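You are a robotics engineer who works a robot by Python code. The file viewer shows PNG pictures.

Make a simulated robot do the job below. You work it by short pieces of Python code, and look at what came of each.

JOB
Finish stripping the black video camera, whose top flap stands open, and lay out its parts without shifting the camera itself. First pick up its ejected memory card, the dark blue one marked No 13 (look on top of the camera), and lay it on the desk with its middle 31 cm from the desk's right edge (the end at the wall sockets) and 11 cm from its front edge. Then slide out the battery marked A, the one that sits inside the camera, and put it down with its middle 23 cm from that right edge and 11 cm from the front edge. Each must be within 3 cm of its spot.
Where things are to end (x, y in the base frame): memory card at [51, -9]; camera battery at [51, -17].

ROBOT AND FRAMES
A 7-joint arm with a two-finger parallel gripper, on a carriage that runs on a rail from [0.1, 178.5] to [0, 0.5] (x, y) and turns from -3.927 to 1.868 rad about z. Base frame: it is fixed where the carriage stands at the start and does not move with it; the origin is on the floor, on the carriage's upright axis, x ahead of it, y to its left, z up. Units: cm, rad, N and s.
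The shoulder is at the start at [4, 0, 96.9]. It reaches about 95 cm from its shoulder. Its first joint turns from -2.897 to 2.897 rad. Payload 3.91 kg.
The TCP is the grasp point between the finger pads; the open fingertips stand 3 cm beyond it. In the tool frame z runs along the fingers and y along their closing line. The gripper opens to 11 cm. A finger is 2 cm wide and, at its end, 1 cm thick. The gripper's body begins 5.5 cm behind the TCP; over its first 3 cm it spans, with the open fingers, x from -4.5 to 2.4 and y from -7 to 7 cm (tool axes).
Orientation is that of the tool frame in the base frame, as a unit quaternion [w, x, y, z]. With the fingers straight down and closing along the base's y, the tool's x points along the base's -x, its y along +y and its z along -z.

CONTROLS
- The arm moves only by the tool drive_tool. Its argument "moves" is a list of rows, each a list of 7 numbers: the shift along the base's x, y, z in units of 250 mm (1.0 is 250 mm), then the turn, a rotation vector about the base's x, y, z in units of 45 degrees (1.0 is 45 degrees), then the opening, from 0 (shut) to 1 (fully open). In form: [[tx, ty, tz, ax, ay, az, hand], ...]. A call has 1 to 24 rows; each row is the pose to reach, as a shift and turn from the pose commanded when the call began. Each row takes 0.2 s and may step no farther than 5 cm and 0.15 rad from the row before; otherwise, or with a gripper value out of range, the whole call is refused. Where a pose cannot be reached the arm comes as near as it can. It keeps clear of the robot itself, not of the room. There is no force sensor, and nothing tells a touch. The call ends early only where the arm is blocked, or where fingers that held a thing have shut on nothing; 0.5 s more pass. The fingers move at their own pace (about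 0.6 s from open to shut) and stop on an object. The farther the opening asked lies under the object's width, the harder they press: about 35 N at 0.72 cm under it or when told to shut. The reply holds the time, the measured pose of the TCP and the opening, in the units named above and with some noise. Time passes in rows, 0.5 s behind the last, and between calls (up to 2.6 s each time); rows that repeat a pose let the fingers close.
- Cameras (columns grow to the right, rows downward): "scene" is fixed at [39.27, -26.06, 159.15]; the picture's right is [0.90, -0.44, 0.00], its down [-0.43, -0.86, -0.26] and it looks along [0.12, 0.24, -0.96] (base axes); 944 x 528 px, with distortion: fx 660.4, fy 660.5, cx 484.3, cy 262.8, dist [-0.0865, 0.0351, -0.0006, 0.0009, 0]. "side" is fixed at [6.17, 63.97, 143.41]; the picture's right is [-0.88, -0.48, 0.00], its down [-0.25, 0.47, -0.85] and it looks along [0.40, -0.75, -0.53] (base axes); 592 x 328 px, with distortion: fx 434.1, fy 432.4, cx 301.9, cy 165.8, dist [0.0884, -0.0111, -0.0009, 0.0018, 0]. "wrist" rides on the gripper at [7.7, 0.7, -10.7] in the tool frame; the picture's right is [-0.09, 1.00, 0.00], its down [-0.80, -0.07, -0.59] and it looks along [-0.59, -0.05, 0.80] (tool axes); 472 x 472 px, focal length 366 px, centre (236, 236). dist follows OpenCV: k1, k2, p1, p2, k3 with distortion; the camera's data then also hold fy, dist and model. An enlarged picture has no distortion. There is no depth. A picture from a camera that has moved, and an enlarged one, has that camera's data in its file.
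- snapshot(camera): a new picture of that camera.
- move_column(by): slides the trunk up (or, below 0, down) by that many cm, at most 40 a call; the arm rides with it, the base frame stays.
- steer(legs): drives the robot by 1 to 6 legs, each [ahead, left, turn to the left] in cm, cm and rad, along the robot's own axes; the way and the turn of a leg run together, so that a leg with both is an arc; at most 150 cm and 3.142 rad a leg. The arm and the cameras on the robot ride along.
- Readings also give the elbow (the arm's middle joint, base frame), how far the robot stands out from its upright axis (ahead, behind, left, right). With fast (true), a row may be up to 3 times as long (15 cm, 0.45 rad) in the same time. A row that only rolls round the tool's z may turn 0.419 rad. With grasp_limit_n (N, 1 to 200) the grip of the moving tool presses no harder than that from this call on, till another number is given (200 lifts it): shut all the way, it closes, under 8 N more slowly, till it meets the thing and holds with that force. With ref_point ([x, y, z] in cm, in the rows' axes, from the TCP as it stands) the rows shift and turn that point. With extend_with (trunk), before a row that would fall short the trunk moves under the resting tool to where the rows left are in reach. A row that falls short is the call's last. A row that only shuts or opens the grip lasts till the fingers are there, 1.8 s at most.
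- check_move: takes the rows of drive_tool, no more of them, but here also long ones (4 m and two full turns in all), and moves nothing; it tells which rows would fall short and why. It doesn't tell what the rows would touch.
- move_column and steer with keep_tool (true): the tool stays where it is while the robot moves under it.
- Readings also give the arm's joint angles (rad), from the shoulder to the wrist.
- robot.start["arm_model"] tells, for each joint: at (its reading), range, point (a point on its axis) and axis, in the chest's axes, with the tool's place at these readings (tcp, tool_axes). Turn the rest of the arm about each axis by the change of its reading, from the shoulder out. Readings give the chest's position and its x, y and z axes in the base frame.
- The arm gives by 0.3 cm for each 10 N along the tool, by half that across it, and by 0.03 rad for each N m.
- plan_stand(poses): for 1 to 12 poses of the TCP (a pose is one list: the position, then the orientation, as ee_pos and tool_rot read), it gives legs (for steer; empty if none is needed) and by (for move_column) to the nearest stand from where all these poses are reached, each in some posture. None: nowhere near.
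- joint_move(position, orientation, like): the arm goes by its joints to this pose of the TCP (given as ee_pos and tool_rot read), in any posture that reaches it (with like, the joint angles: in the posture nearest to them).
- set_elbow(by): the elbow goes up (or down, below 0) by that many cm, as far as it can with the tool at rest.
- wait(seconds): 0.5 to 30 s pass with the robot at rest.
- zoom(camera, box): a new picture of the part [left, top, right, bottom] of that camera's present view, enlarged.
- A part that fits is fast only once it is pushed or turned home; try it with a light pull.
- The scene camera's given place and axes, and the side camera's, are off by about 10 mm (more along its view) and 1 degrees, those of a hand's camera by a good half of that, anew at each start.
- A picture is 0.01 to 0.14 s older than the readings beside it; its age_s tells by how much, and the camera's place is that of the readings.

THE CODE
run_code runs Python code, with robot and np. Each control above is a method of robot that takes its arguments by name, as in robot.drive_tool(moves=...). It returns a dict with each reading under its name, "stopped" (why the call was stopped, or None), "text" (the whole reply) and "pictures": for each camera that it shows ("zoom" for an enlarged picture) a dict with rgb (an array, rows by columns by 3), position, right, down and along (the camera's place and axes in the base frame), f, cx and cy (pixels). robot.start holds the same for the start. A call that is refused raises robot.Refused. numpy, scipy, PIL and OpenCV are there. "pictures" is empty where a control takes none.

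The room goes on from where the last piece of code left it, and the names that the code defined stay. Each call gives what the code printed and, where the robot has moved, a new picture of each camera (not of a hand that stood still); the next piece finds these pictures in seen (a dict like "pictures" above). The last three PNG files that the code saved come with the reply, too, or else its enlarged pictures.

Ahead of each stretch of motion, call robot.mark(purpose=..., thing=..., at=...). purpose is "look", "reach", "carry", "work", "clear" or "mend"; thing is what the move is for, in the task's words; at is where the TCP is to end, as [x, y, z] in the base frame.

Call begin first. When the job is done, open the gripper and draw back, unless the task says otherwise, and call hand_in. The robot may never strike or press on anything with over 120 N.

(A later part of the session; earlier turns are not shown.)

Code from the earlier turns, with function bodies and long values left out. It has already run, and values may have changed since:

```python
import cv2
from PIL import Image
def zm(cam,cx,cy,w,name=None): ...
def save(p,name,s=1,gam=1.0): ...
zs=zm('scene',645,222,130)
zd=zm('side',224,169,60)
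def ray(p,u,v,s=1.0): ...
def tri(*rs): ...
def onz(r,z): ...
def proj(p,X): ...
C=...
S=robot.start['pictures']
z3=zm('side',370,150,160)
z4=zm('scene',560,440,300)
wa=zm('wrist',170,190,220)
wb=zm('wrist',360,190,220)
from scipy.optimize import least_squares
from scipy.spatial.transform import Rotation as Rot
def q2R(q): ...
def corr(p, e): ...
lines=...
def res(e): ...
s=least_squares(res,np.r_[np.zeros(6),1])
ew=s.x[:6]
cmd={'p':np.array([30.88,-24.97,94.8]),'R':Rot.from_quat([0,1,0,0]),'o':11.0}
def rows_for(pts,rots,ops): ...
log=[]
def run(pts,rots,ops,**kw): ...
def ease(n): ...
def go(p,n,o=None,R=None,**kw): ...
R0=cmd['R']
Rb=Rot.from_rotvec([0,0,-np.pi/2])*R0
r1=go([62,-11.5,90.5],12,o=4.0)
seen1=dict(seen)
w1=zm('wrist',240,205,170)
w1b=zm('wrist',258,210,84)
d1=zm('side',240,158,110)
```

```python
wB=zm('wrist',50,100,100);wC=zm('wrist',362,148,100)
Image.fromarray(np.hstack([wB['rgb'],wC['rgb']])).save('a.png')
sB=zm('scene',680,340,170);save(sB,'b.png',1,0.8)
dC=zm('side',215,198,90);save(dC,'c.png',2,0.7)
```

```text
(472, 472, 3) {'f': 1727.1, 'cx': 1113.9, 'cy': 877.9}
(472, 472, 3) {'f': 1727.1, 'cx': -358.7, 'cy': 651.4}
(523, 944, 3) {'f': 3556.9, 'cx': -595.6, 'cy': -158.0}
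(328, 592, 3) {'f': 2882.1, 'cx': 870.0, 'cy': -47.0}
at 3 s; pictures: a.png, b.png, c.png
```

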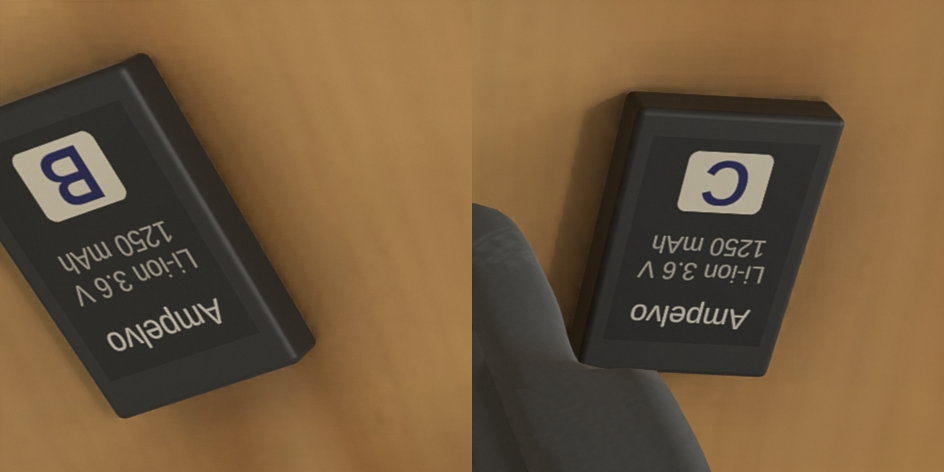

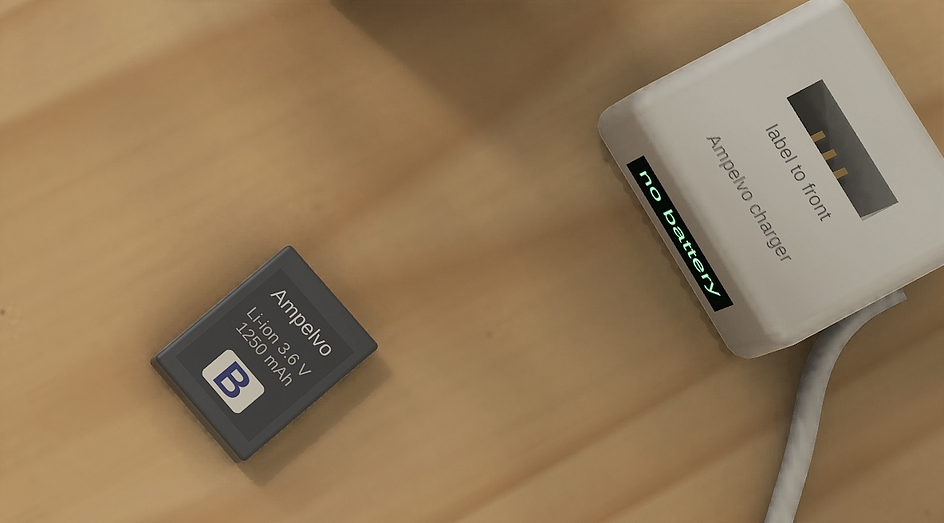

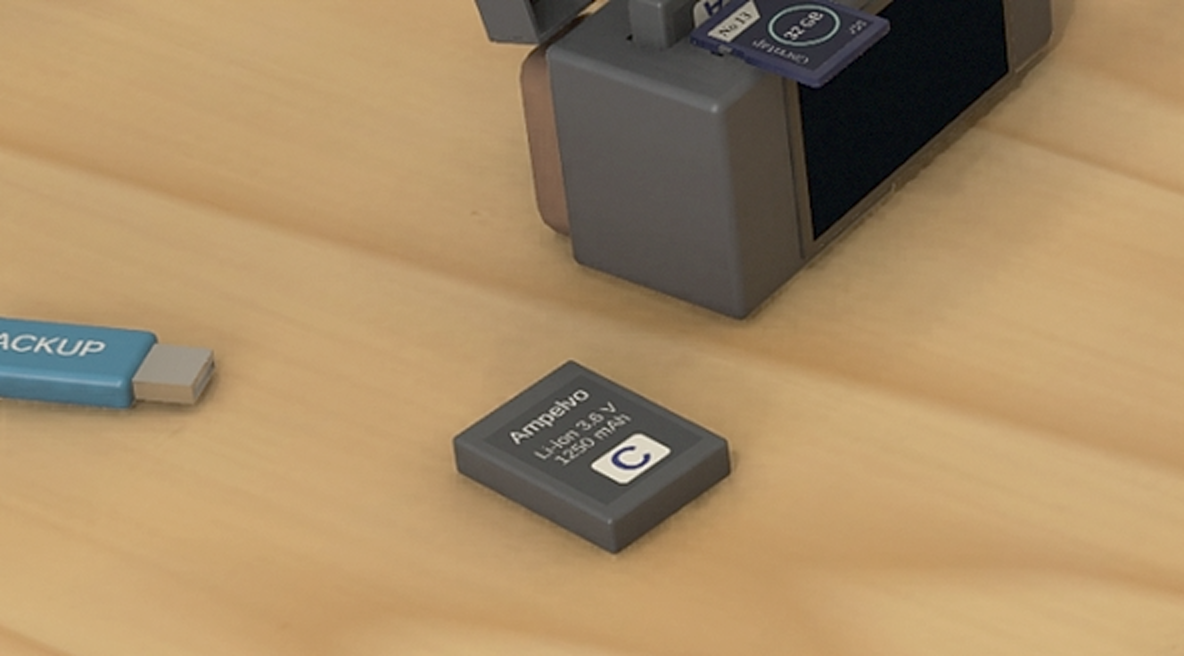

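```python
obs={}
def add(n,c,p,s,u,v,sig=0.02): obs.setdefault(n,[]).append((c,p,s,u,v,sig))
for k,(a,b) in C.items():
    add(k,'s',zs,1.5,*a,0.04);add(k,'d',zd,2.4,*b,0.04)
for k,a,b,c in[('ring',(551,436),(879,542),(457,306)),('l1',(609,300),(706,557),(665,507)),('l2',(571,318),(745,570),(664,432)),('l3',(668,401),(789,495),(426,521))]:
    add(k,'s',zs,1.5,*a);add(k,'d',zd,2.4,*b);add(k,'w',w1b,2,*c,0.015)
for k,c in {'card+y-x':(696,84),'card-y-x':(276,107),'card+y+x':(694,547),'bat+y-x':(778,661),'bat+y+x':(779,771),'bat-y+x':(266,806),'bat-y-x':(256,692)}.items(): add(k,'w',w1b,2,*c,0.04)
for k,c in {'switch':(267,702),'flap hinge+y':(1001,865),'flap hinge-y':(510,895)}.items(): add(k,'w',w1,2.5,*c,0.06)
add('B','s',sB,1,233,381);add('B','d',d1,2.4,1274,532);add('B','w',wB,1,69.5,177)
add('C','s',zs,1.5,59,59);add('C','d',dC,2,631,458);add('C','w',wC,1,726-472,183)
add('knot','s',z4,1.3,393,315,.1);add('knot','d',z3,2,419,614,.1);add('knot','w',wa,2,716,456,.1)
add('disp1','s',sB,1,645,156,.04);add('disp1','d',d1,2.4,858,356,.04)
add('disp2','s',sB,1,716,311,.04);add('disp2','d',d1,2.4,953,335,.04)
add('scr','w',w1,2.5,737,281);add('scr','d',dC,2,815,241);add('scr','s',zs,1.5,437,520,.04)
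def tip(r,dx,side,hw=0.95,out=0):
    return np.array(r['ee_pos'])+q2R(r['tool_rot'])@np.array([dx*hw,side*(r['opening']/2+out),3.0])
r0=robot.start
tips=[('w',wa,2,141,338,r0,1,-1,.03),('w',wa,2,205,523,r0,-1,-1,.03),('w',wb,2,588,240,r0,1,1,.03),('w',wb,2,554,436,r0,-1,1,.03),
('w',w1,2.5,184,222,r1,1,-1,.03),('w',w1,2.5,243,515,r1,-1,-1,.08),('w',w1,2.5,965,160,r1,1,1,.03),('w',w1,2.5,951,478,r1,-1,1,.08),
('d',d1,2.4,848,284,r1,-1,-1,.05),('d',d1,2.4,922,303,r1,1,-1,.05),('d',z3,2,755,213,r0,-1,-1,.06),('d',z3,2,810,225,r0,1,-1,.06)]
def rres(e,p,s,u,v,X):
    q=corr(p,e);d=(X-q['position'])@q['along']
    return (proj(q,X)-(np.array([u,v])+0.5)/s+0.5)*d/q['f']
def bundle():
    names=list(obs)
    X0=[tri(*[ray(corr(p,ew if c=='w' else np.zeros(6)),u,v,s) for c,p,s,u,v,g in obs[n]])[0] for n in names]
    def f(x):
        E={'w':x[:6],'s':x[6:12],'d':x[12:18]};hw=x[18];P=dict(zip(names,x[19:].reshape(-1,3)));r=[]
        for c,k in(('w',.6),('s',1),('d',1)): r+=list(E[c]/(k*np.array([1,1,2,.017,.017,.017])))
        r.append((hw-1)/.05)
        for n in names:
            for c,p,s,u,v,g in obs[n]: r+=list(rres(E[c],p,s,u,v,P[n])/g)
        for c,p,s,u,v,rr,dx,sd,g in tips: r+=list(rres(E[c],p,s,u,v,tip(rr,dx,sd,hw))/g)
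        for (p,u,v),(p2,u2,v2),d in lines:
            a=ray(corr(p,E['w']),u,v,2)[1];b=ray(corr(p2,E['w']),u2,v2,2)[1]
            n=np.cross(a,d);n/=np.linalg.norm(n);r.append(n@b*1570/2.5)
        r.append((P['B'][2]-P['C'][2])/.02)
        return np.array(r)
    s=least_squares(f,np.r_[ew,np.zeros(12),.95,np.ravel(X0)],loss='soft_l1',f_scale=2)
    x=s.x;E={'w':x[:6],'s':x[6:12],'d':x[12:18]};P=dict(zip(names,x[19:].reshape(-1,3)))
    cov=np.linalg.inv(s.jac.T@s.jac);sd=np.sqrt(np.diag(cov))[19:].reshape(-1,3)
    for c in E:print(c,E[c][:3],np.degrees(E[c][3:]))
    print('hw',x[18],'rms',np.sqrt(np.mean(s.fun**2)),'max',np.abs(s.fun).max())
    for n,d in zip(names,sd):print(n,P[n],d)
    return E,P
E,P=bundle()
print('cam bottom',tri(ray(corr(dC,E['d']),741,319,2),ray(corr(w1,E['w']),932,258,2.5)))
zt=P['knot'][2]
print(onz(ray(corr(z3,E['d']),577,463,2),zt),[onz(ray(corr(z4,E['s']),u,v,1.3),zt) for u,v in[(188,0),(513,675),(610,678),(1170,372)]])
```

```text
w [-0.33  0.65  1.5 ] [-0.18  0.68 -0.19]
s [ 0.24 -0.22 -1.02] [-0.12 -0.21  0.48]
d [ 0.66 -0.34 -0.86] [-0.79 -0.37 -0.02]
hw 0.9256240957232225 rms 0.8014554379251693 max 4.3788828640936535
card+y+x [69.73 -9.29 79.51] [0.07 0.04 0.08]
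card+y-x [66.59 -9.24 79.5 ] [0.06 0.03 0.08]
card-y-x [ 66.54 -11.62  79.49] [0.06 0.03 0.08]
bat+y-x [69.97 -8.89 80.44] [0.07 0.03 0.08]
bat+y+x [70.83 -8.88 80.41] [0.07 0.04 0.08]
bat-y+x [ 70.83 -11.99  80.39] [0.07 0.04 0.08]
bat-y-x [ 69.99 -11.99  80.39] [0.07 0.04 0.08]
deck+y-x [68.04 -7.88 79.16] [0.07 0.04 0.08]
deck+y+x [72.21 -7.86 79.15] [0.08 0.04 0.08]
switch [ 68.58 -14.8   81.09] [0.07 0.04 0.08]
dial [ 70.86 -15.33  81.42] [0.07 0.05 0.08]
flap-y tip [ 73.44 -13.02  83.54] [0.08 0.05 0.08]
flap-y top [ 74.7  -12.99  83.22] [0.08 0.05 0.08]
flap hinge-y [ 72.32 -12.97  79.44] [0.08 0.04 0.08]
flap hinge+y [72.34 -7.77 79.38] [0.08 0.04 0.08]
ring [ 67.94 -10.65  79.51] [0.06 0.03 0.06]
l1 [69.43 -9.46 79.53] [0.06 0.03 0.06]
l2 [68.9  -9.46 79.53] [0.06 0.03 0.06]
l3 [ 69.4  -10.91  79.53] [0.06 0.03 0.07]
B [ 61.04 -26.24  74.77] [0.06 0.05 0.07]
C [66.5  -2.4  74.78] [0.07 0.04 0.07]
knot [ 41.61 -26.74  73.78] [0.09 0.08 0.17]
disp1 [ 72.11 -26.04  76.32] [0.09 0.07 0.1 ]
disp2 [ 72.22 -30.01  74.75] [0.1  0.08 0.11]
scr [ 67.78 -10.05  74.61] [0.07 0.03 0.07]
cam bottom (array([68.  , -7.83, 73.99]), [0.014827406333615276, 0.014827406333613983])
[ 40.31 -39.43  73.78] [array([ 40.27, -14.68,  73.78]), array([ 40.1 , -37.99,  73.78]), array([ 42.74, -39.42,  73.78]), array([ 63.03, -39.42,  73.78])]
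at 3 s; pictures: none, as the robot has not moved
```

```python
def curve(ctrl,n,o=None,R=None,os=(0,1),rs=(0,1),**kw):
    from scipy.special import comb
    c=np.array([cmd['p']]+[np.array(x,float) for x in ctrl]);m=len(c)-1
    t=np.linspace(0,1,400)[:,None]
    B=sum(comb(m,i)*t**i*(1-t)**(m-i)*c[i] for i in range(m+1))
    L=np.r_[0,np.cumsum(np.linalg.norm(np.diff(B,axis=0),axis=1))];L/=L[-1]
    s=ease(n);pts=np.array([np.interp(s,L,B[:,k]) for k in range(3)]).T
    R=cmd['R'] if R is None else R;o=cmd['o'] if o is None else o
    rv=(R*cmd['R'].inv()).as_rotvec();fr=lambda a:np.clip((s-a[0])/(a[1]-a[0]),0,1)
    return run(list(pts),[Rot.from_rotvec(rv*t)*cmd['R'] for t in fr(rs)],[cmd['o']+(o-cmd['o'])*t for t in fr(os)],**kw)
robot.mark(purpose='reach',thing='memory card No 13',at=[66.65,-10.45,82.1])
r2=curve([[66.65,-10.45,88],[66.65,-10.45,83.4]],7,o=3.5)
w2=zm('wrist',240,205,170); save(w2,'a.png',2.5,0.6)
d2=zm('side',230,166,70); save(d2,'b.png',2.4,0.65)
```

```text
None 4.6 [66.72, -10.41, 83.38] [0.001, 0.001, 1.0, -0.001] 3.51 [0.14, 0.84, -0.044, 1.281, 0.035, 1.019, -0.183] cmd [ 66.65 -10.45  83.4 ]
(472, 472, 3) {'f': 1015.9, 'cx': 224.9, 'cy': 322.1}
(328, 592, 3) {'f': 3639.1, 'cx': 896.9, 'cy': 166.7}
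at 5 s; pictures: scene, wrist, side, a.png, b.png
```

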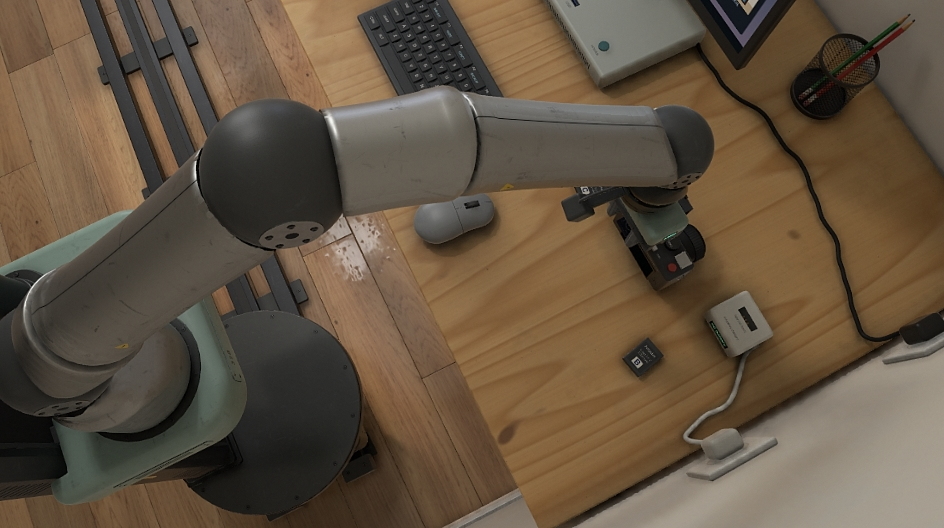

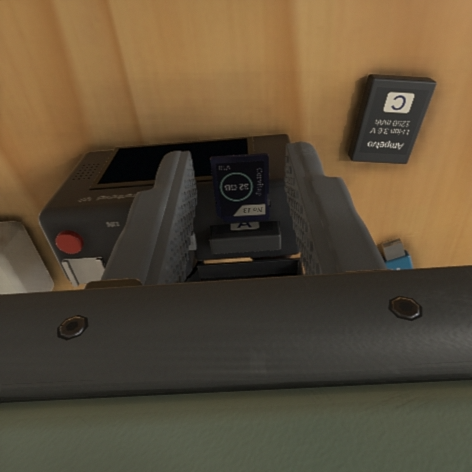

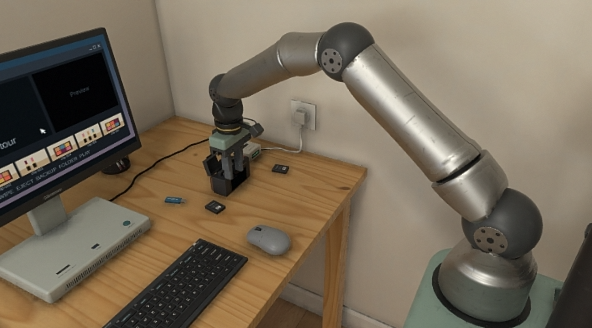

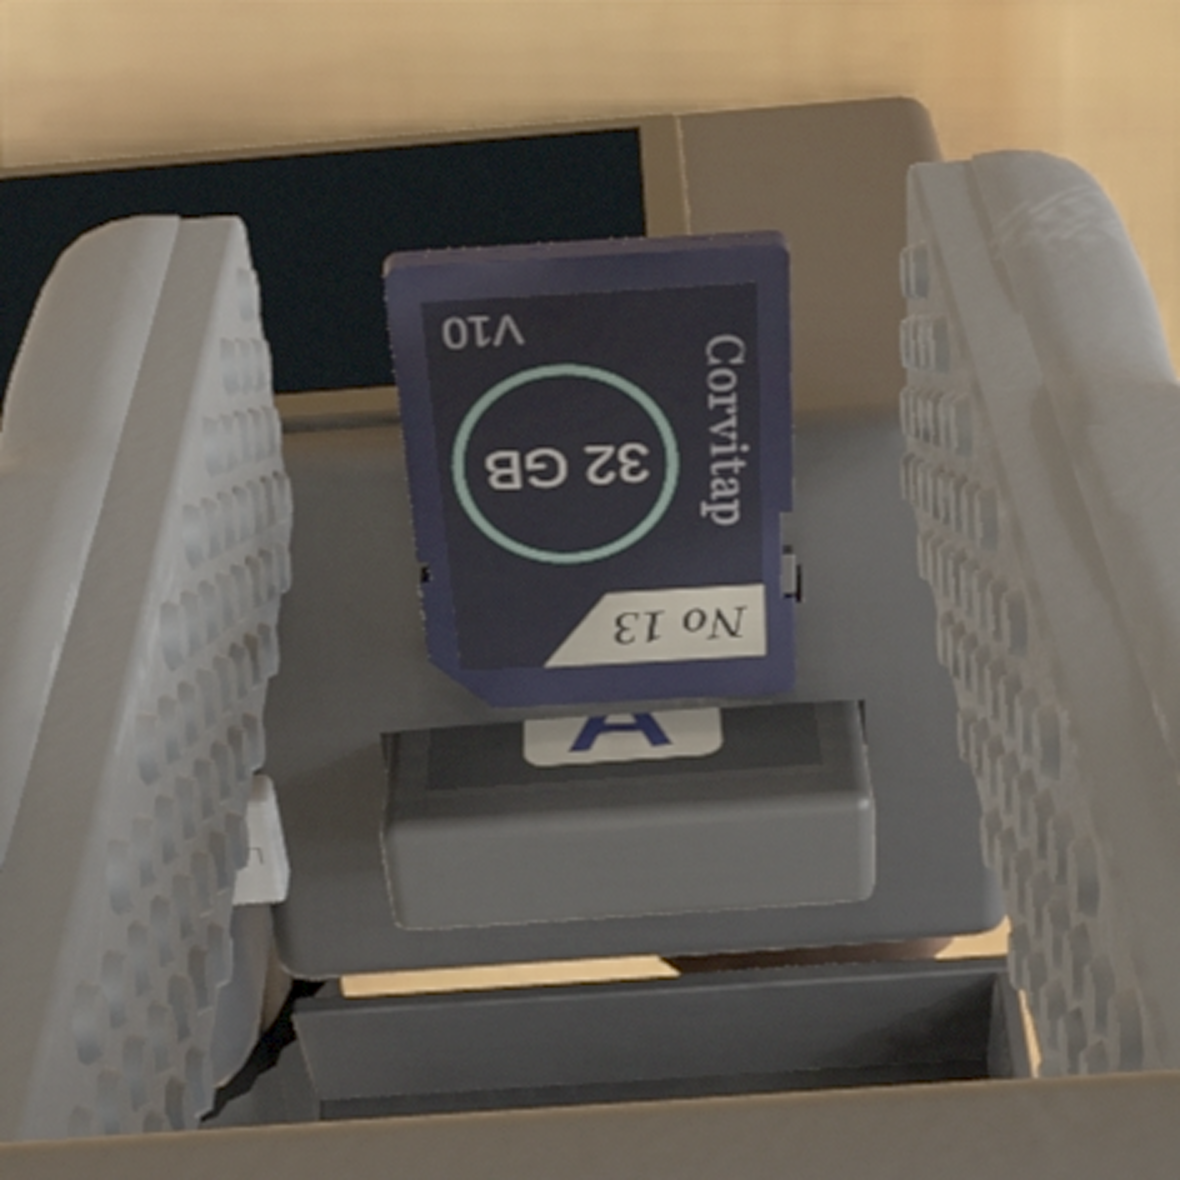

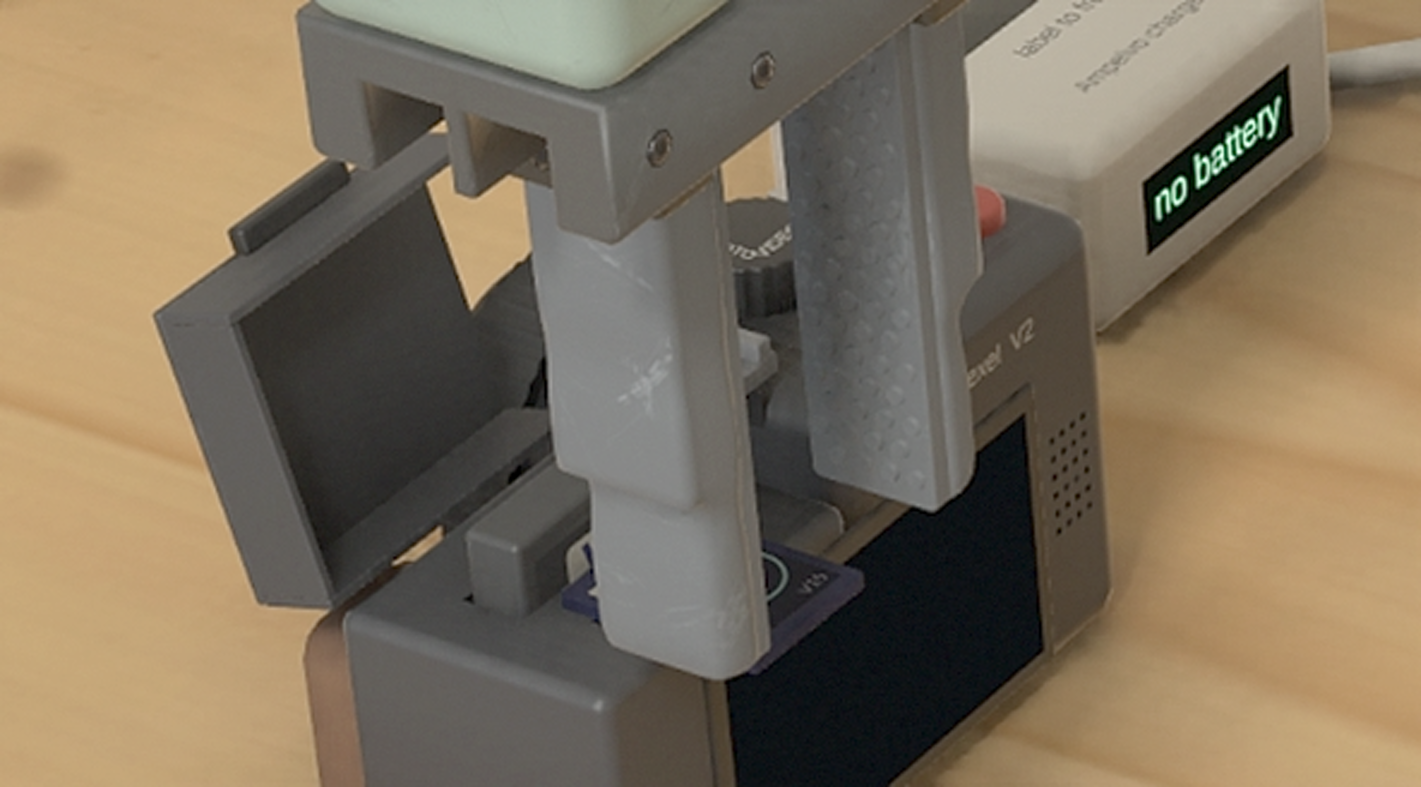

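```python
for k,c,g in[('ring',(566,465),.02),('l1',(766,654),.02),('l2',(764,584),.02),('l3',(544,667),.02),('card+y-x',(788,250),.04),('card-y-x',(386,272),.04),('card+y+x',(794,691),.04),
 ('bat+y-x',(871,797),.04),('bat+y+x',(872,896),.04),('bat-y+x',(400,928),.04),('bat-y-x',(388,826),.04),('scr',(640,127),.03),('flap hinge+y',(1007,967),.06),('flap hinge-y',(295,1009),.06)]:
    print(k,(proj(corr(w2,E['w']),P[k])+.5)*2.5-.5-c)
    add(k,'w',w2,2.5,*c,g)
add('C','w',seen['wrist'],1,398.5,102,.05)
tips+=[('w',w2,2.5,242,215,r2,1,-1,.03),('w',w2,2.5,909,164,r2,1,1,.03),('d',d2,2.4,814,473,r2,-1,-1,.04),('d',d2,2.4,924,513,r2,1,-1,.04)]
E,P=bundle()
for c,p,s,u,v,rr,dx,sd,g in tips: print(c,rres(E[c],p,s,u,v,tip(rr,dx,sd,.93)))
q=corr(w2,E['w'])
print([onz(ray(q,u,v,2.5),P['ring'][2]) for u,v in[(789,260),(796,685),(386,280),(427,655)]])
print('slot',[onz(ray(q,u,v,2.5),P['ring'][2]-.22) for u,v in[(381,733),(864,700)]])
```

```text
ring [-3.52 22.28]
l1 [-3.54 22.18]
l2 [-3.66 22.88]
l3 [-3.61 20.65]
card+y-x [-4.   17.38]
card-y-x [-7.71 18.28]
card+y+x [-4.48 19.8 ]
bat+y-x [-4.97 23.15]
bat+y+x [-3.86 26.51]
bat-y+x [-4.41 23.23]
bat-y-x [-8.64 24.16]
scr [-4.01 18.08]
flap hinge+y [ 1.85 16.11]
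flap hinge-y [-2.81 22.38]
w [-0.39  0.92  1.54] [ 0.67  0.88 -0.16]
s [ 0.95 -0.23 -1.02] [-0.12 -0.74  0.54]
d [ 0.45 -0.43 -0.72] [-0.84 -0.25 -0.13]
hw 0.9444923758403808 rms 0.9981515863189792 max 7.059167639366128
card+y+x [69.61 -9.26 79.52] [0.04 0.03 0.06]
card+y-x [66.5  -9.21 79.51] [0.04 0.03 0.06]
card-y-x [ 66.45 -11.58  79.5 ] [0.04 0.03 0.06]
bat+y-x [69.85 -8.86 80.43] [0.04 0.03 0.06]
bat+y+x [70.71 -8.85 80.39] [0.05 0.03 0.06]
bat-y+x [ 70.71 -11.95  80.38] [0.05 0.03 0.06]
bat-y-x [ 69.86 -11.94  80.38] [0.05 0.03 0.06]
deck+y-x [67.92 -7.84 79.16] [0.05 0.04 0.06]
deck+y+x [72.07 -7.82 79.15] [0.05 0.04 0.07]
switch [ 68.47 -14.76  81.09] [0.05 0.04 0.06]
dial [ 70.74 -15.3   81.41] [0.05 0.04 0.07]
flap-y tip [ 73.34 -12.99  83.51] [0.05 0.04 0.07]
flap-y top [ 74.58 -12.96  83.19] [0.05 0.04 0.07]
flap hinge-y [ 72.18 -12.92  79.42] [0.05 0.03 0.07]
flap hinge+y [72.21 -7.75 79.37] [0.05 0.03 0.06]
ring [ 67.82 -10.61  79.52] [0.03 0.02 0.04]
l1 [69.31 -9.43 79.53] [0.03 0.02 0.04]
l2 [68.78 -9.43 79.54] [0.03 0.02 0.04]
l3 [ 69.28 -10.87  79.54] [0.03 0.02 0.04]
B [ 60.92 -26.16  74.81] [0.03 0.04 0.05]
C [66.33 -2.35 74.82] [0.03 0.02 0.04]
knot [ 41.52 -26.67  73.85] [0.09 0.08 0.17]
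disp1 [ 71.94 -25.95  76.35] [0.06 0.06 0.09]
disp2 [ 72.04 -29.9   74.8 ] [0.07 0.07 0.1 ]
scr [67.6  -9.99 74.65] [0.03 0.02 0.05]
w [0.04 0.02]
w [-0.   -0.02]
w [-0.    0.02]
w [0.01 0.  ]
w [ 0.03 -0.2 ]
w [-0.01 -0.15]
w [-0.08 -0.18]
w [-0.03 -0.24]
d [ 0.02 -0.06]
d [0.09 0.02]
d [ 0.04 -0.02]
d [-0.04  0.  ]
w [0.06 0.09]
w [-0.04  0.09]
d [-0.07 -0.02]
d [-0.01 -0.05]
[array([66.58, -9.21, 79.52]), array([69.55, -9.25, 79.52]), array([ 66.52, -11.57,  79.52]), array([ 69.12, -11.62,  79.52])]
slot [array([ 69.85, -12.02,  79.3 ]), array([69.85, -8.78, 79.3 ])]
at 5 s; pictures: none, as the robot has not moved
```

```python
def camR(p): return np.array([p['right'],p['down'],p['along']]).T
pw=S['wrist'];Rt0=q2R(r0['tool_rot']);Mr=Rt0.T@camR(pw);Mt=Rt0.T@(pw['position']-np.array(r0['ee_pos']))
def toolof(p,o):
    R=camR(p)@Mr.T;q=Rot.from_matrix(R).as_quat()
    return {'ee_pos':p['position']-R@Mt,'tool_rot':[q[3],*q[:3]],'opening':o}
now=robot.snapshot(camera='wrist');print(now['text'],now['taken'])
for n,p in[('seen1',seen1['wrist']),('w1',w1),('wB',wB),('w2',w2),('seen2',seen['wrist']),('now',now['pictures']['wrist'])]:
    t=toolof(p,0);print(n,t['ee_pos'],np.round(t['tool_rot'],4).tolist(),p['age_s'])
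w2b=zm('wrist',240,205,170); d2b=zm('side',230,166,70)
g=lambda p,b:cv2.cvtColor(p['rgb'],cv2.COLOR_RGB2GRAY).astype(np.float32)[b[1]:b[3],b[0]:b[2]]
print(cv2.phaseCorrelate(g(w2,[160,100,320,280]),g(w2b,[160,100,320,280])),cv2.phaseCorrelate(g(d2,[240,20,400,120]),g(d2b,[240,20,400,120])))
```

```text
taken 
seen1 [ 62.18 -11.44  90.5 ] [-0.0012, 0.002, 1.0, 0.0001] 0.045
w1 [ 62.18 -11.44  90.5 ] [-0.0012, 0.002, 1.0, 0.0001] 0.045
wB [ 62.18 -11.44  90.5 ] [-0.0012, 0.002, 1.0, 0.0001] 0.045
w2 [ 66.65 -10.39  83.37] [0.0011, 0.0007, 1.0, -0.0014] 0.046
seen2 [ 66.65 -10.39  83.37] [0.0011, 0.0007, 1.0, -0.0014] 0.046
now [ 66.65 -10.39  83.37] [0.0011, 0.0007, 1.0, -0.0014] 0.046
(472, 472, 3) {'f': 1015.9, 'cx': 224.9, 'cy': 322.1}
(328, 592, 3) {'f': 3639.1, 'cx': 896.9, 'cy': 166.7}
((-0.0028279568128510846, 0.01077482843450639), 0.9695029470655653) ((-0.01698815865890424, -0.03961447174874877), 0.9743586242198944)
at 5 s; pictures: 026_zoom.png, 027_zoom.png
```

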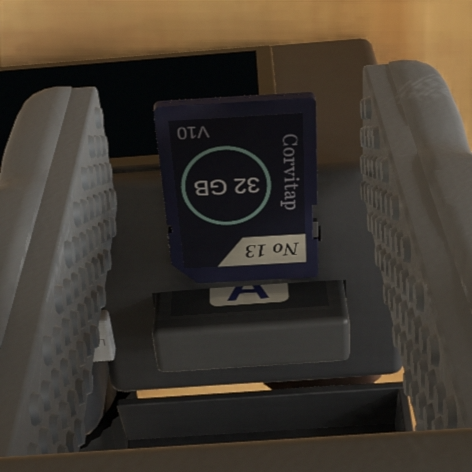

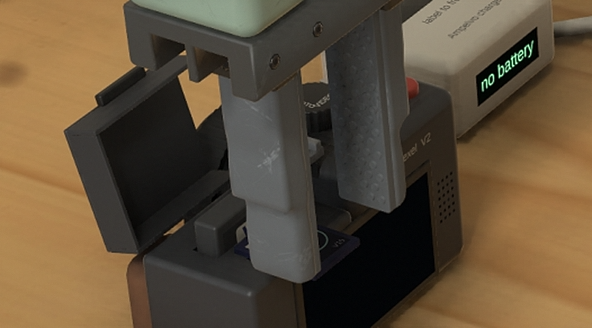

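```python
views=[(S['wrist'],r0),(w1,r1),(w2,r2)]
def vid(p): return int(np.argmin([np.linalg.norm(v[0]['position']-p['position']) for v in views]))
def vcorr(p,i,V):
    c=toolof(views[i][0],0)['ee_pos'];R=Rot.from_rotvec(V[i][3:]).as_matrix();q=dict(p)
    q['position']=c+V[i][:3]+R@(p['position']-c)
    for k in('right','down','along'):q[k]=R@p[k]
    return q
def bundle2(show=None):
    names=list(obs);nv=len(views);o=19+6*nv
    X0=[P[n] if n in P else tri(*[ray(corr(p,E[c]),u,v,s) for c,p,s,u,v,g in obs[n]])[0] for n in names]
    def f(x):
        E={'w':x[:6],'s':x[6:12],'d':x[12:18]};hw=x[18];V=x[19:o].reshape(-1,6);P=dict(zip(names,x[o:].reshape(-1,3)));r=[];cache={}
        def cam(c,p):
            if id(p) not in cache: cache[id(p)]=corr(vcorr(p,vid(p),V) if c=='w' else p,E[c])
            return cache[id(p)]
        def rr_(q,s,u,v,X): return (proj(q,X)-(np.array([u,v])+0.5)/s+0.5)*((X-q['position'])@q['along'])/q['f']
        for c,k in(('w',.6),('s',1),('d',1)): r+=list(E[c]/(k*np.array([1,1,2,.017,.017,.017])))
        r+=list((V/[.08,.08,.06,.002,.002,.002]).ravel());r.append((hw-1)/.05)
        for n in names:
            for c,p,s,u,v,g in obs[n]: r+=list(rr_(cam(c,p),s,u,v,P[n])/g)
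        T={id(v[1]):toolof(vcorr(v[0],i,V),v[1]['opening']) for i,v in enumerate(views)}
        for c,p,s,u,v,rr,dx,sd,g in tips: r+=list(rr_(cam(c,p),s,u,v,tip(T[id(rr)],dx,sd,hw))/g)
        for (p,u,v),(p2,u2,v2),d in lines:
            a=ray(cam('w',p),u,v,2)[1];b=ray(cam('w',p2),u2,v2,2)[1]
            n=np.cross(a,d);n/=np.linalg.norm(n);r.append(n@b*1570/2.5)
        r.append((P['B'][2]-P['C'][2])/.02)
        return np.array(r)
    s=least_squares(f,np.r_[E['w'],E['s'],E['d'],.95,np.zeros(6*nv),np.ravel(X0)],loss='soft_l1',f_scale=2,x_scale='jac',max_nfev=25)
    x=s.x;E2={'w':x[:6],'s':x[6:12],'d':x[12:18]};V=x[19:o].reshape(-1,6);P2=dict(zip(names,x[o:].reshape(-1,3)))
    for c in E2:print(c,E2[c][:3],np.degrees(E2[c][3:]))
    print('hw',x[18],'rms',np.sqrt(np.mean(s.fun**2)),'max',np.abs(s.fun).max())
    for i,v in enumerate(views):print('tcp',toolof(vcorr(v[0],i,V),0)['ee_pos'])
    for n in names:
        if show is None or any(n.startswith(a) for a in show):print(n,P2[n])
    return E2,P2,V
E,P,V=bundle2()
print('cam bottom',tri(ray(corr(dC,E['d']),741,319,2),ray(corr(vcorr(w1,1,V),E['w']),932,258,2.5)))
```

```text
w [-0.29  0.67  1.51] [-0.36  0.57 -0.19]
s [ 0.09 -0.41 -0.95] [-0.24 -0.11  0.52]
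d [ 0.29 -0.28 -0.66] [-0.75 -0.19 -0.07]
hw 0.9467354366397112 rms 0.4776811248322395 max 2.2200500447076514
tcp [ 30.93 -24.96  94.8 ]
tcp [ 62.08 -11.41  90.47]
tcp [ 66.69 -10.43  83.4 ]
card+y+x [69.69 -9.3  79.54]
card+y-x [66.56 -9.24 79.52]
card-y-x [ 66.52 -11.61  79.51]
bat+y-x [69.93 -8.88 80.45]
bat+y+x [70.79 -8.88 80.42]
bat-y+x [ 70.79 -11.99  80.41]
bat-y-x [ 69.94 -11.98  80.41]
deck+y-x [68.01 -7.88 79.18]
deck+y+x [72.17 -7.86 79.17]
switch [ 68.54 -14.79  81.11]
dial [ 70.81 -15.33  81.44]
flap-y tip [ 73.4  -13.01  83.55]
flap-y top [ 74.65 -12.98  83.23]
flap hinge-y [ 72.27 -12.97  79.45]
flap hinge+y [72.3  -7.79 79.39]
ring [ 67.9  -10.65  79.53]
l1 [69.39 -9.46 79.55]
l2 [68.85 -9.46 79.55]
l3 [ 69.36 -10.91  79.56]
B [ 61.01 -26.24  74.8 ]
C [66.46 -2.42 74.81]
knot [ 41.61 -26.7   73.89]
disp1 [ 72.06 -26.04  76.35]
disp2 [ 72.17 -30.02  74.78]
scr [ 67.74 -10.06  74.64]
cam bottom (array([67.97, -7.85, 74.01]), [0.014224693307896174, 0.01422469330791096])
at 5 s; pictures: none, as the robot has not moved
```

```python
robot.mark(purpose='reach',thing='memory card No 13',at=[66.65,-10.45,82.1])
a=cmd['p'].copy();b=np.array([66.65,-10.45,82.1]);s=ease(3)
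r3=run([a+(b-a)*t for t in s]+[b],[R0]*4,[3.5,3.5,3.5,0],grasp_limit_n=7)
w3=zm('wrist',240,205,170); save(w3,'a.png',2,0.6)
d3=zm('side',230,166,70); save(d3,'b.png',2.4,0.65)
```

```text
None 6.4 [66.72, -10.38, 82.08] [0.001, 0.001, 1.0, -0.001] 2.36 [0.14, 0.857, -0.042, 1.288, 0.035, 0.995, -0.183] cmd [ 66.65 -10.45  82.1 ]
(472, 472, 3) {'f': 1015.9, 'cx': 224.9, 'cy': 322.1}
(328, 592, 3) {'f': 3639.1, 'cx': 896.9, 'cy': 166.7}
at 6 s; pictures: scene, wrist, side, a.png, b.png
```

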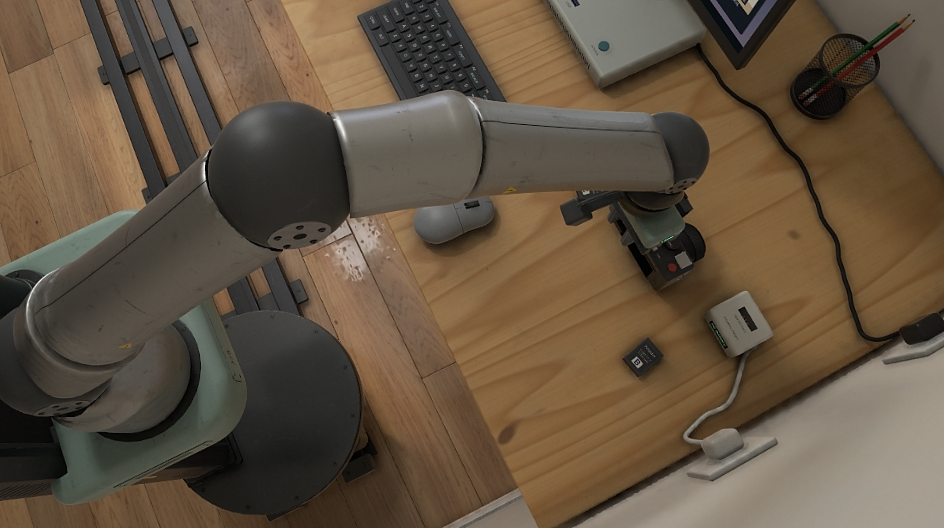

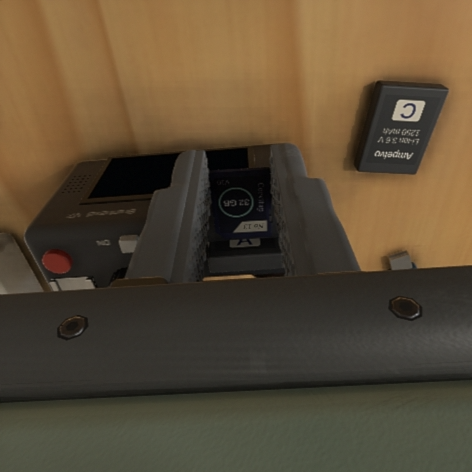

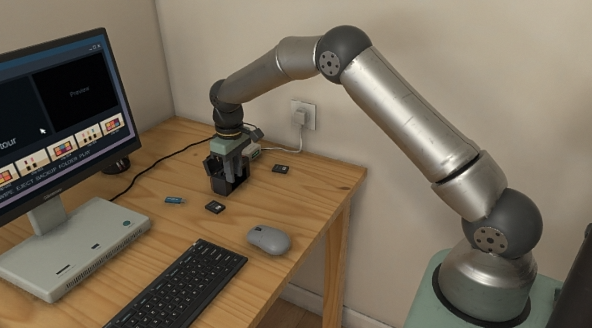

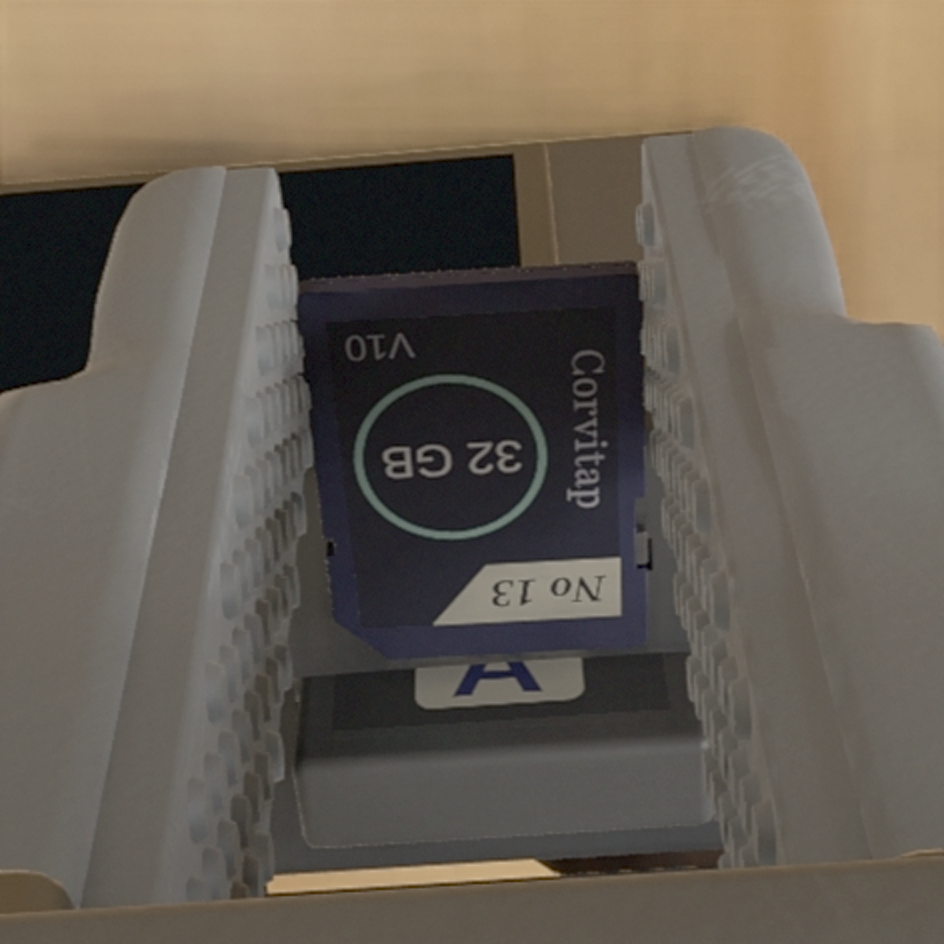

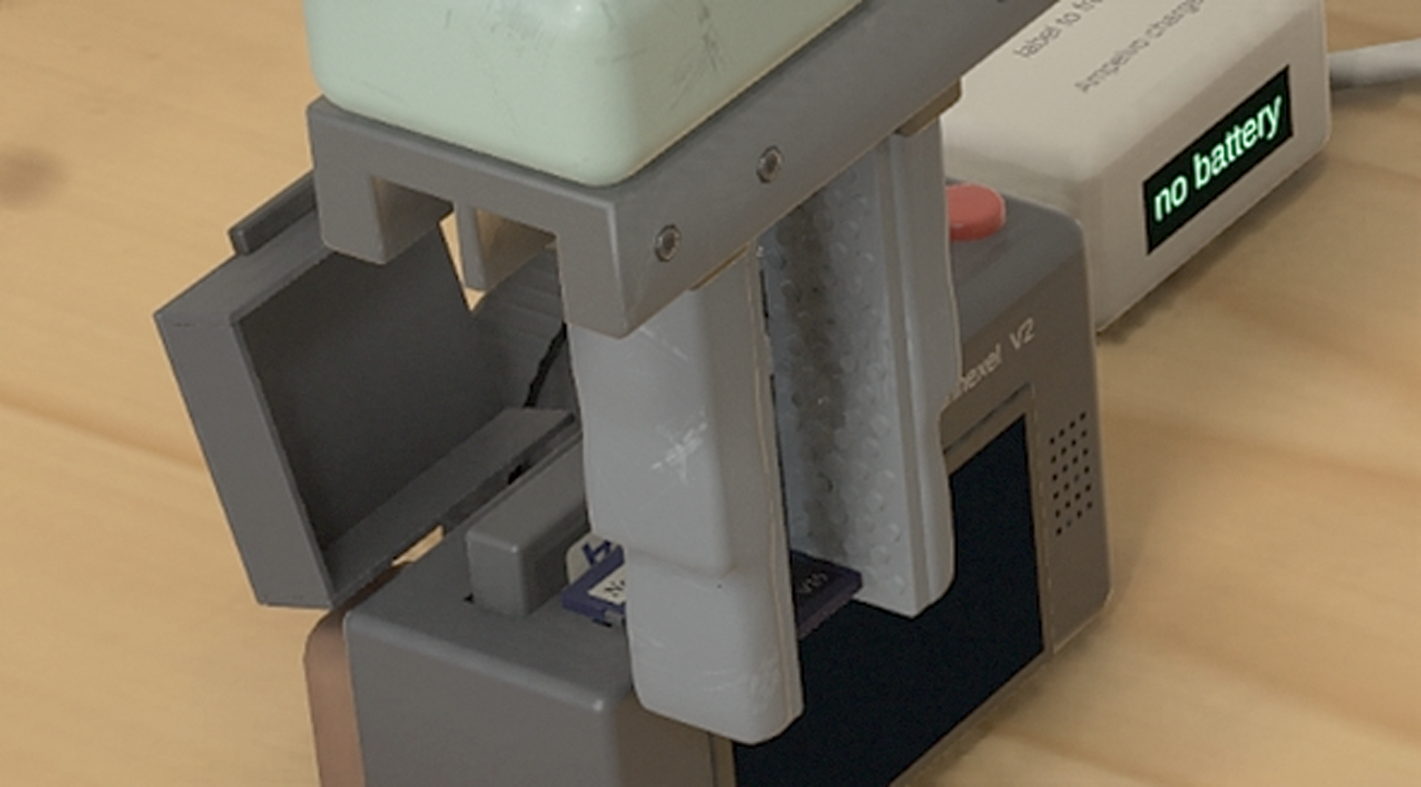

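```python
robot.mark(purpose='carry',thing='memory card No 13',at=[49.6,-8.8,77.1])
r4=curve([[66.2,-10.45,87.5],[49.6,-8.8,87],[49.6,-8.8,82],[49.6,-8.8,77.1]],14)
w4=zm('wrist',240,205,170); save(w4,'a.png',2,0.6)
u,v=proj(corr(S['side'],E['d']),[50.5,-8.8,75])
d4=zm('side',u,v,70); save(d4,'b.png',2.4,0.65)
```

```text
None 9.6 [49.55, -8.96, 77.13] [-0.002, 0.001, 1.0, -0.001] 2.36 [0.162, 0.597, -0.037, 1.995, 0.038, 0.553, -0.223] cmd [49.6 -8.8 77.1]
(472, 472, 3) {'f': 1015.9, 'cx': 224.9, 'cy': 322.1}
(328, 592, 3) {'f': 3675.6, 'cx': 447.3, 'cy': -219.7}
at 10 s; pictures: scene, wrist, side, a.png, b.png
```

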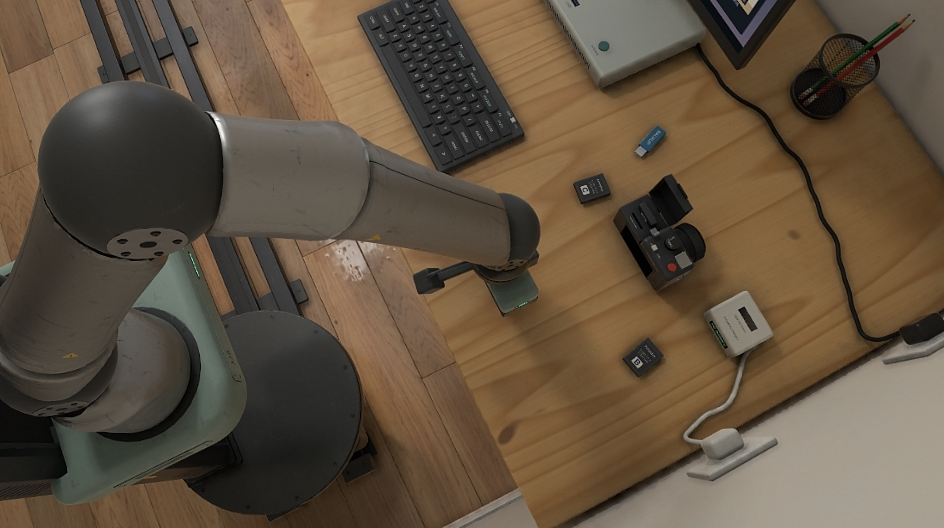

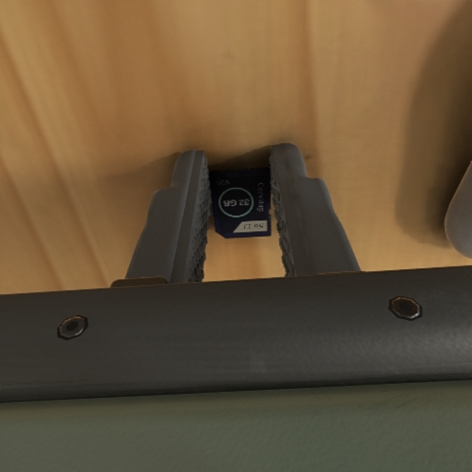

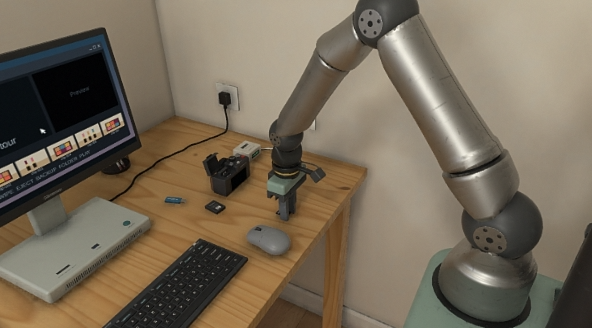

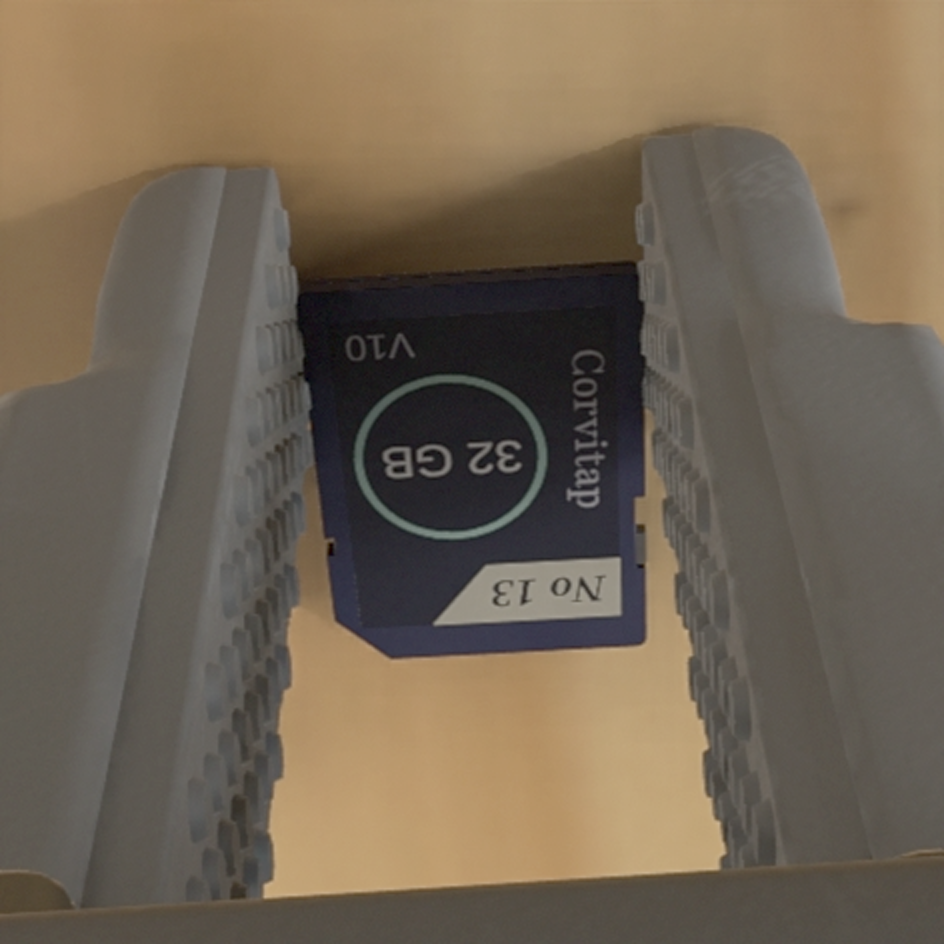

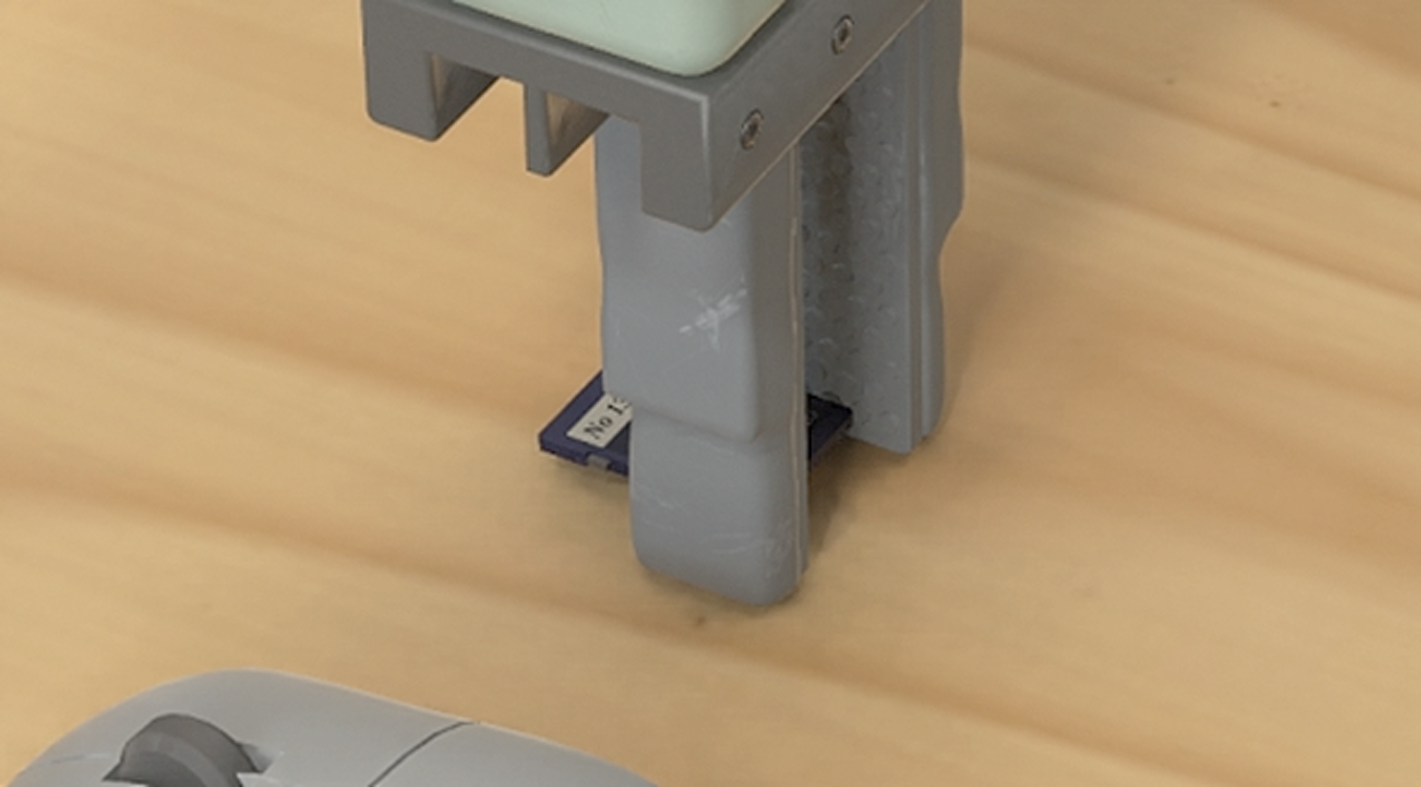

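```python
print(tri(ray(corr(w4,E['w']),843,208,2),ray(corr(d4,E['d']),699,621,2.4)))
print('label l1',tri(ray(corr(w4,E['w']),621,615,2),ray(corr(d4,E['d']),565,437,2.4)))
print('tip',tri(ray(corr(w4,E['w']),274,167,2),ray(corr(d4,E['d']),906,454,2.4)))
zs2=zm('scene',645,222,130);save(zs2,'a.png',1.5,0.65)
```

```text
(array([49.43, -6.27, 73.89]), [0.034268150846683595, 0.03426815084667558])
label l1 (array([52.34, -7.94, 74.46]), [0.04897552106402503, 0.048975521064017286])
tip (array([ 48.74, -10.15,  74.  ]), [0.04536069901372726, 0.04536069901374328])
(523, 944, 3) {'f': 4682.8, 'cx': -676.0, 'cy': 556.7}
at 10 s; pictures: a.png
```

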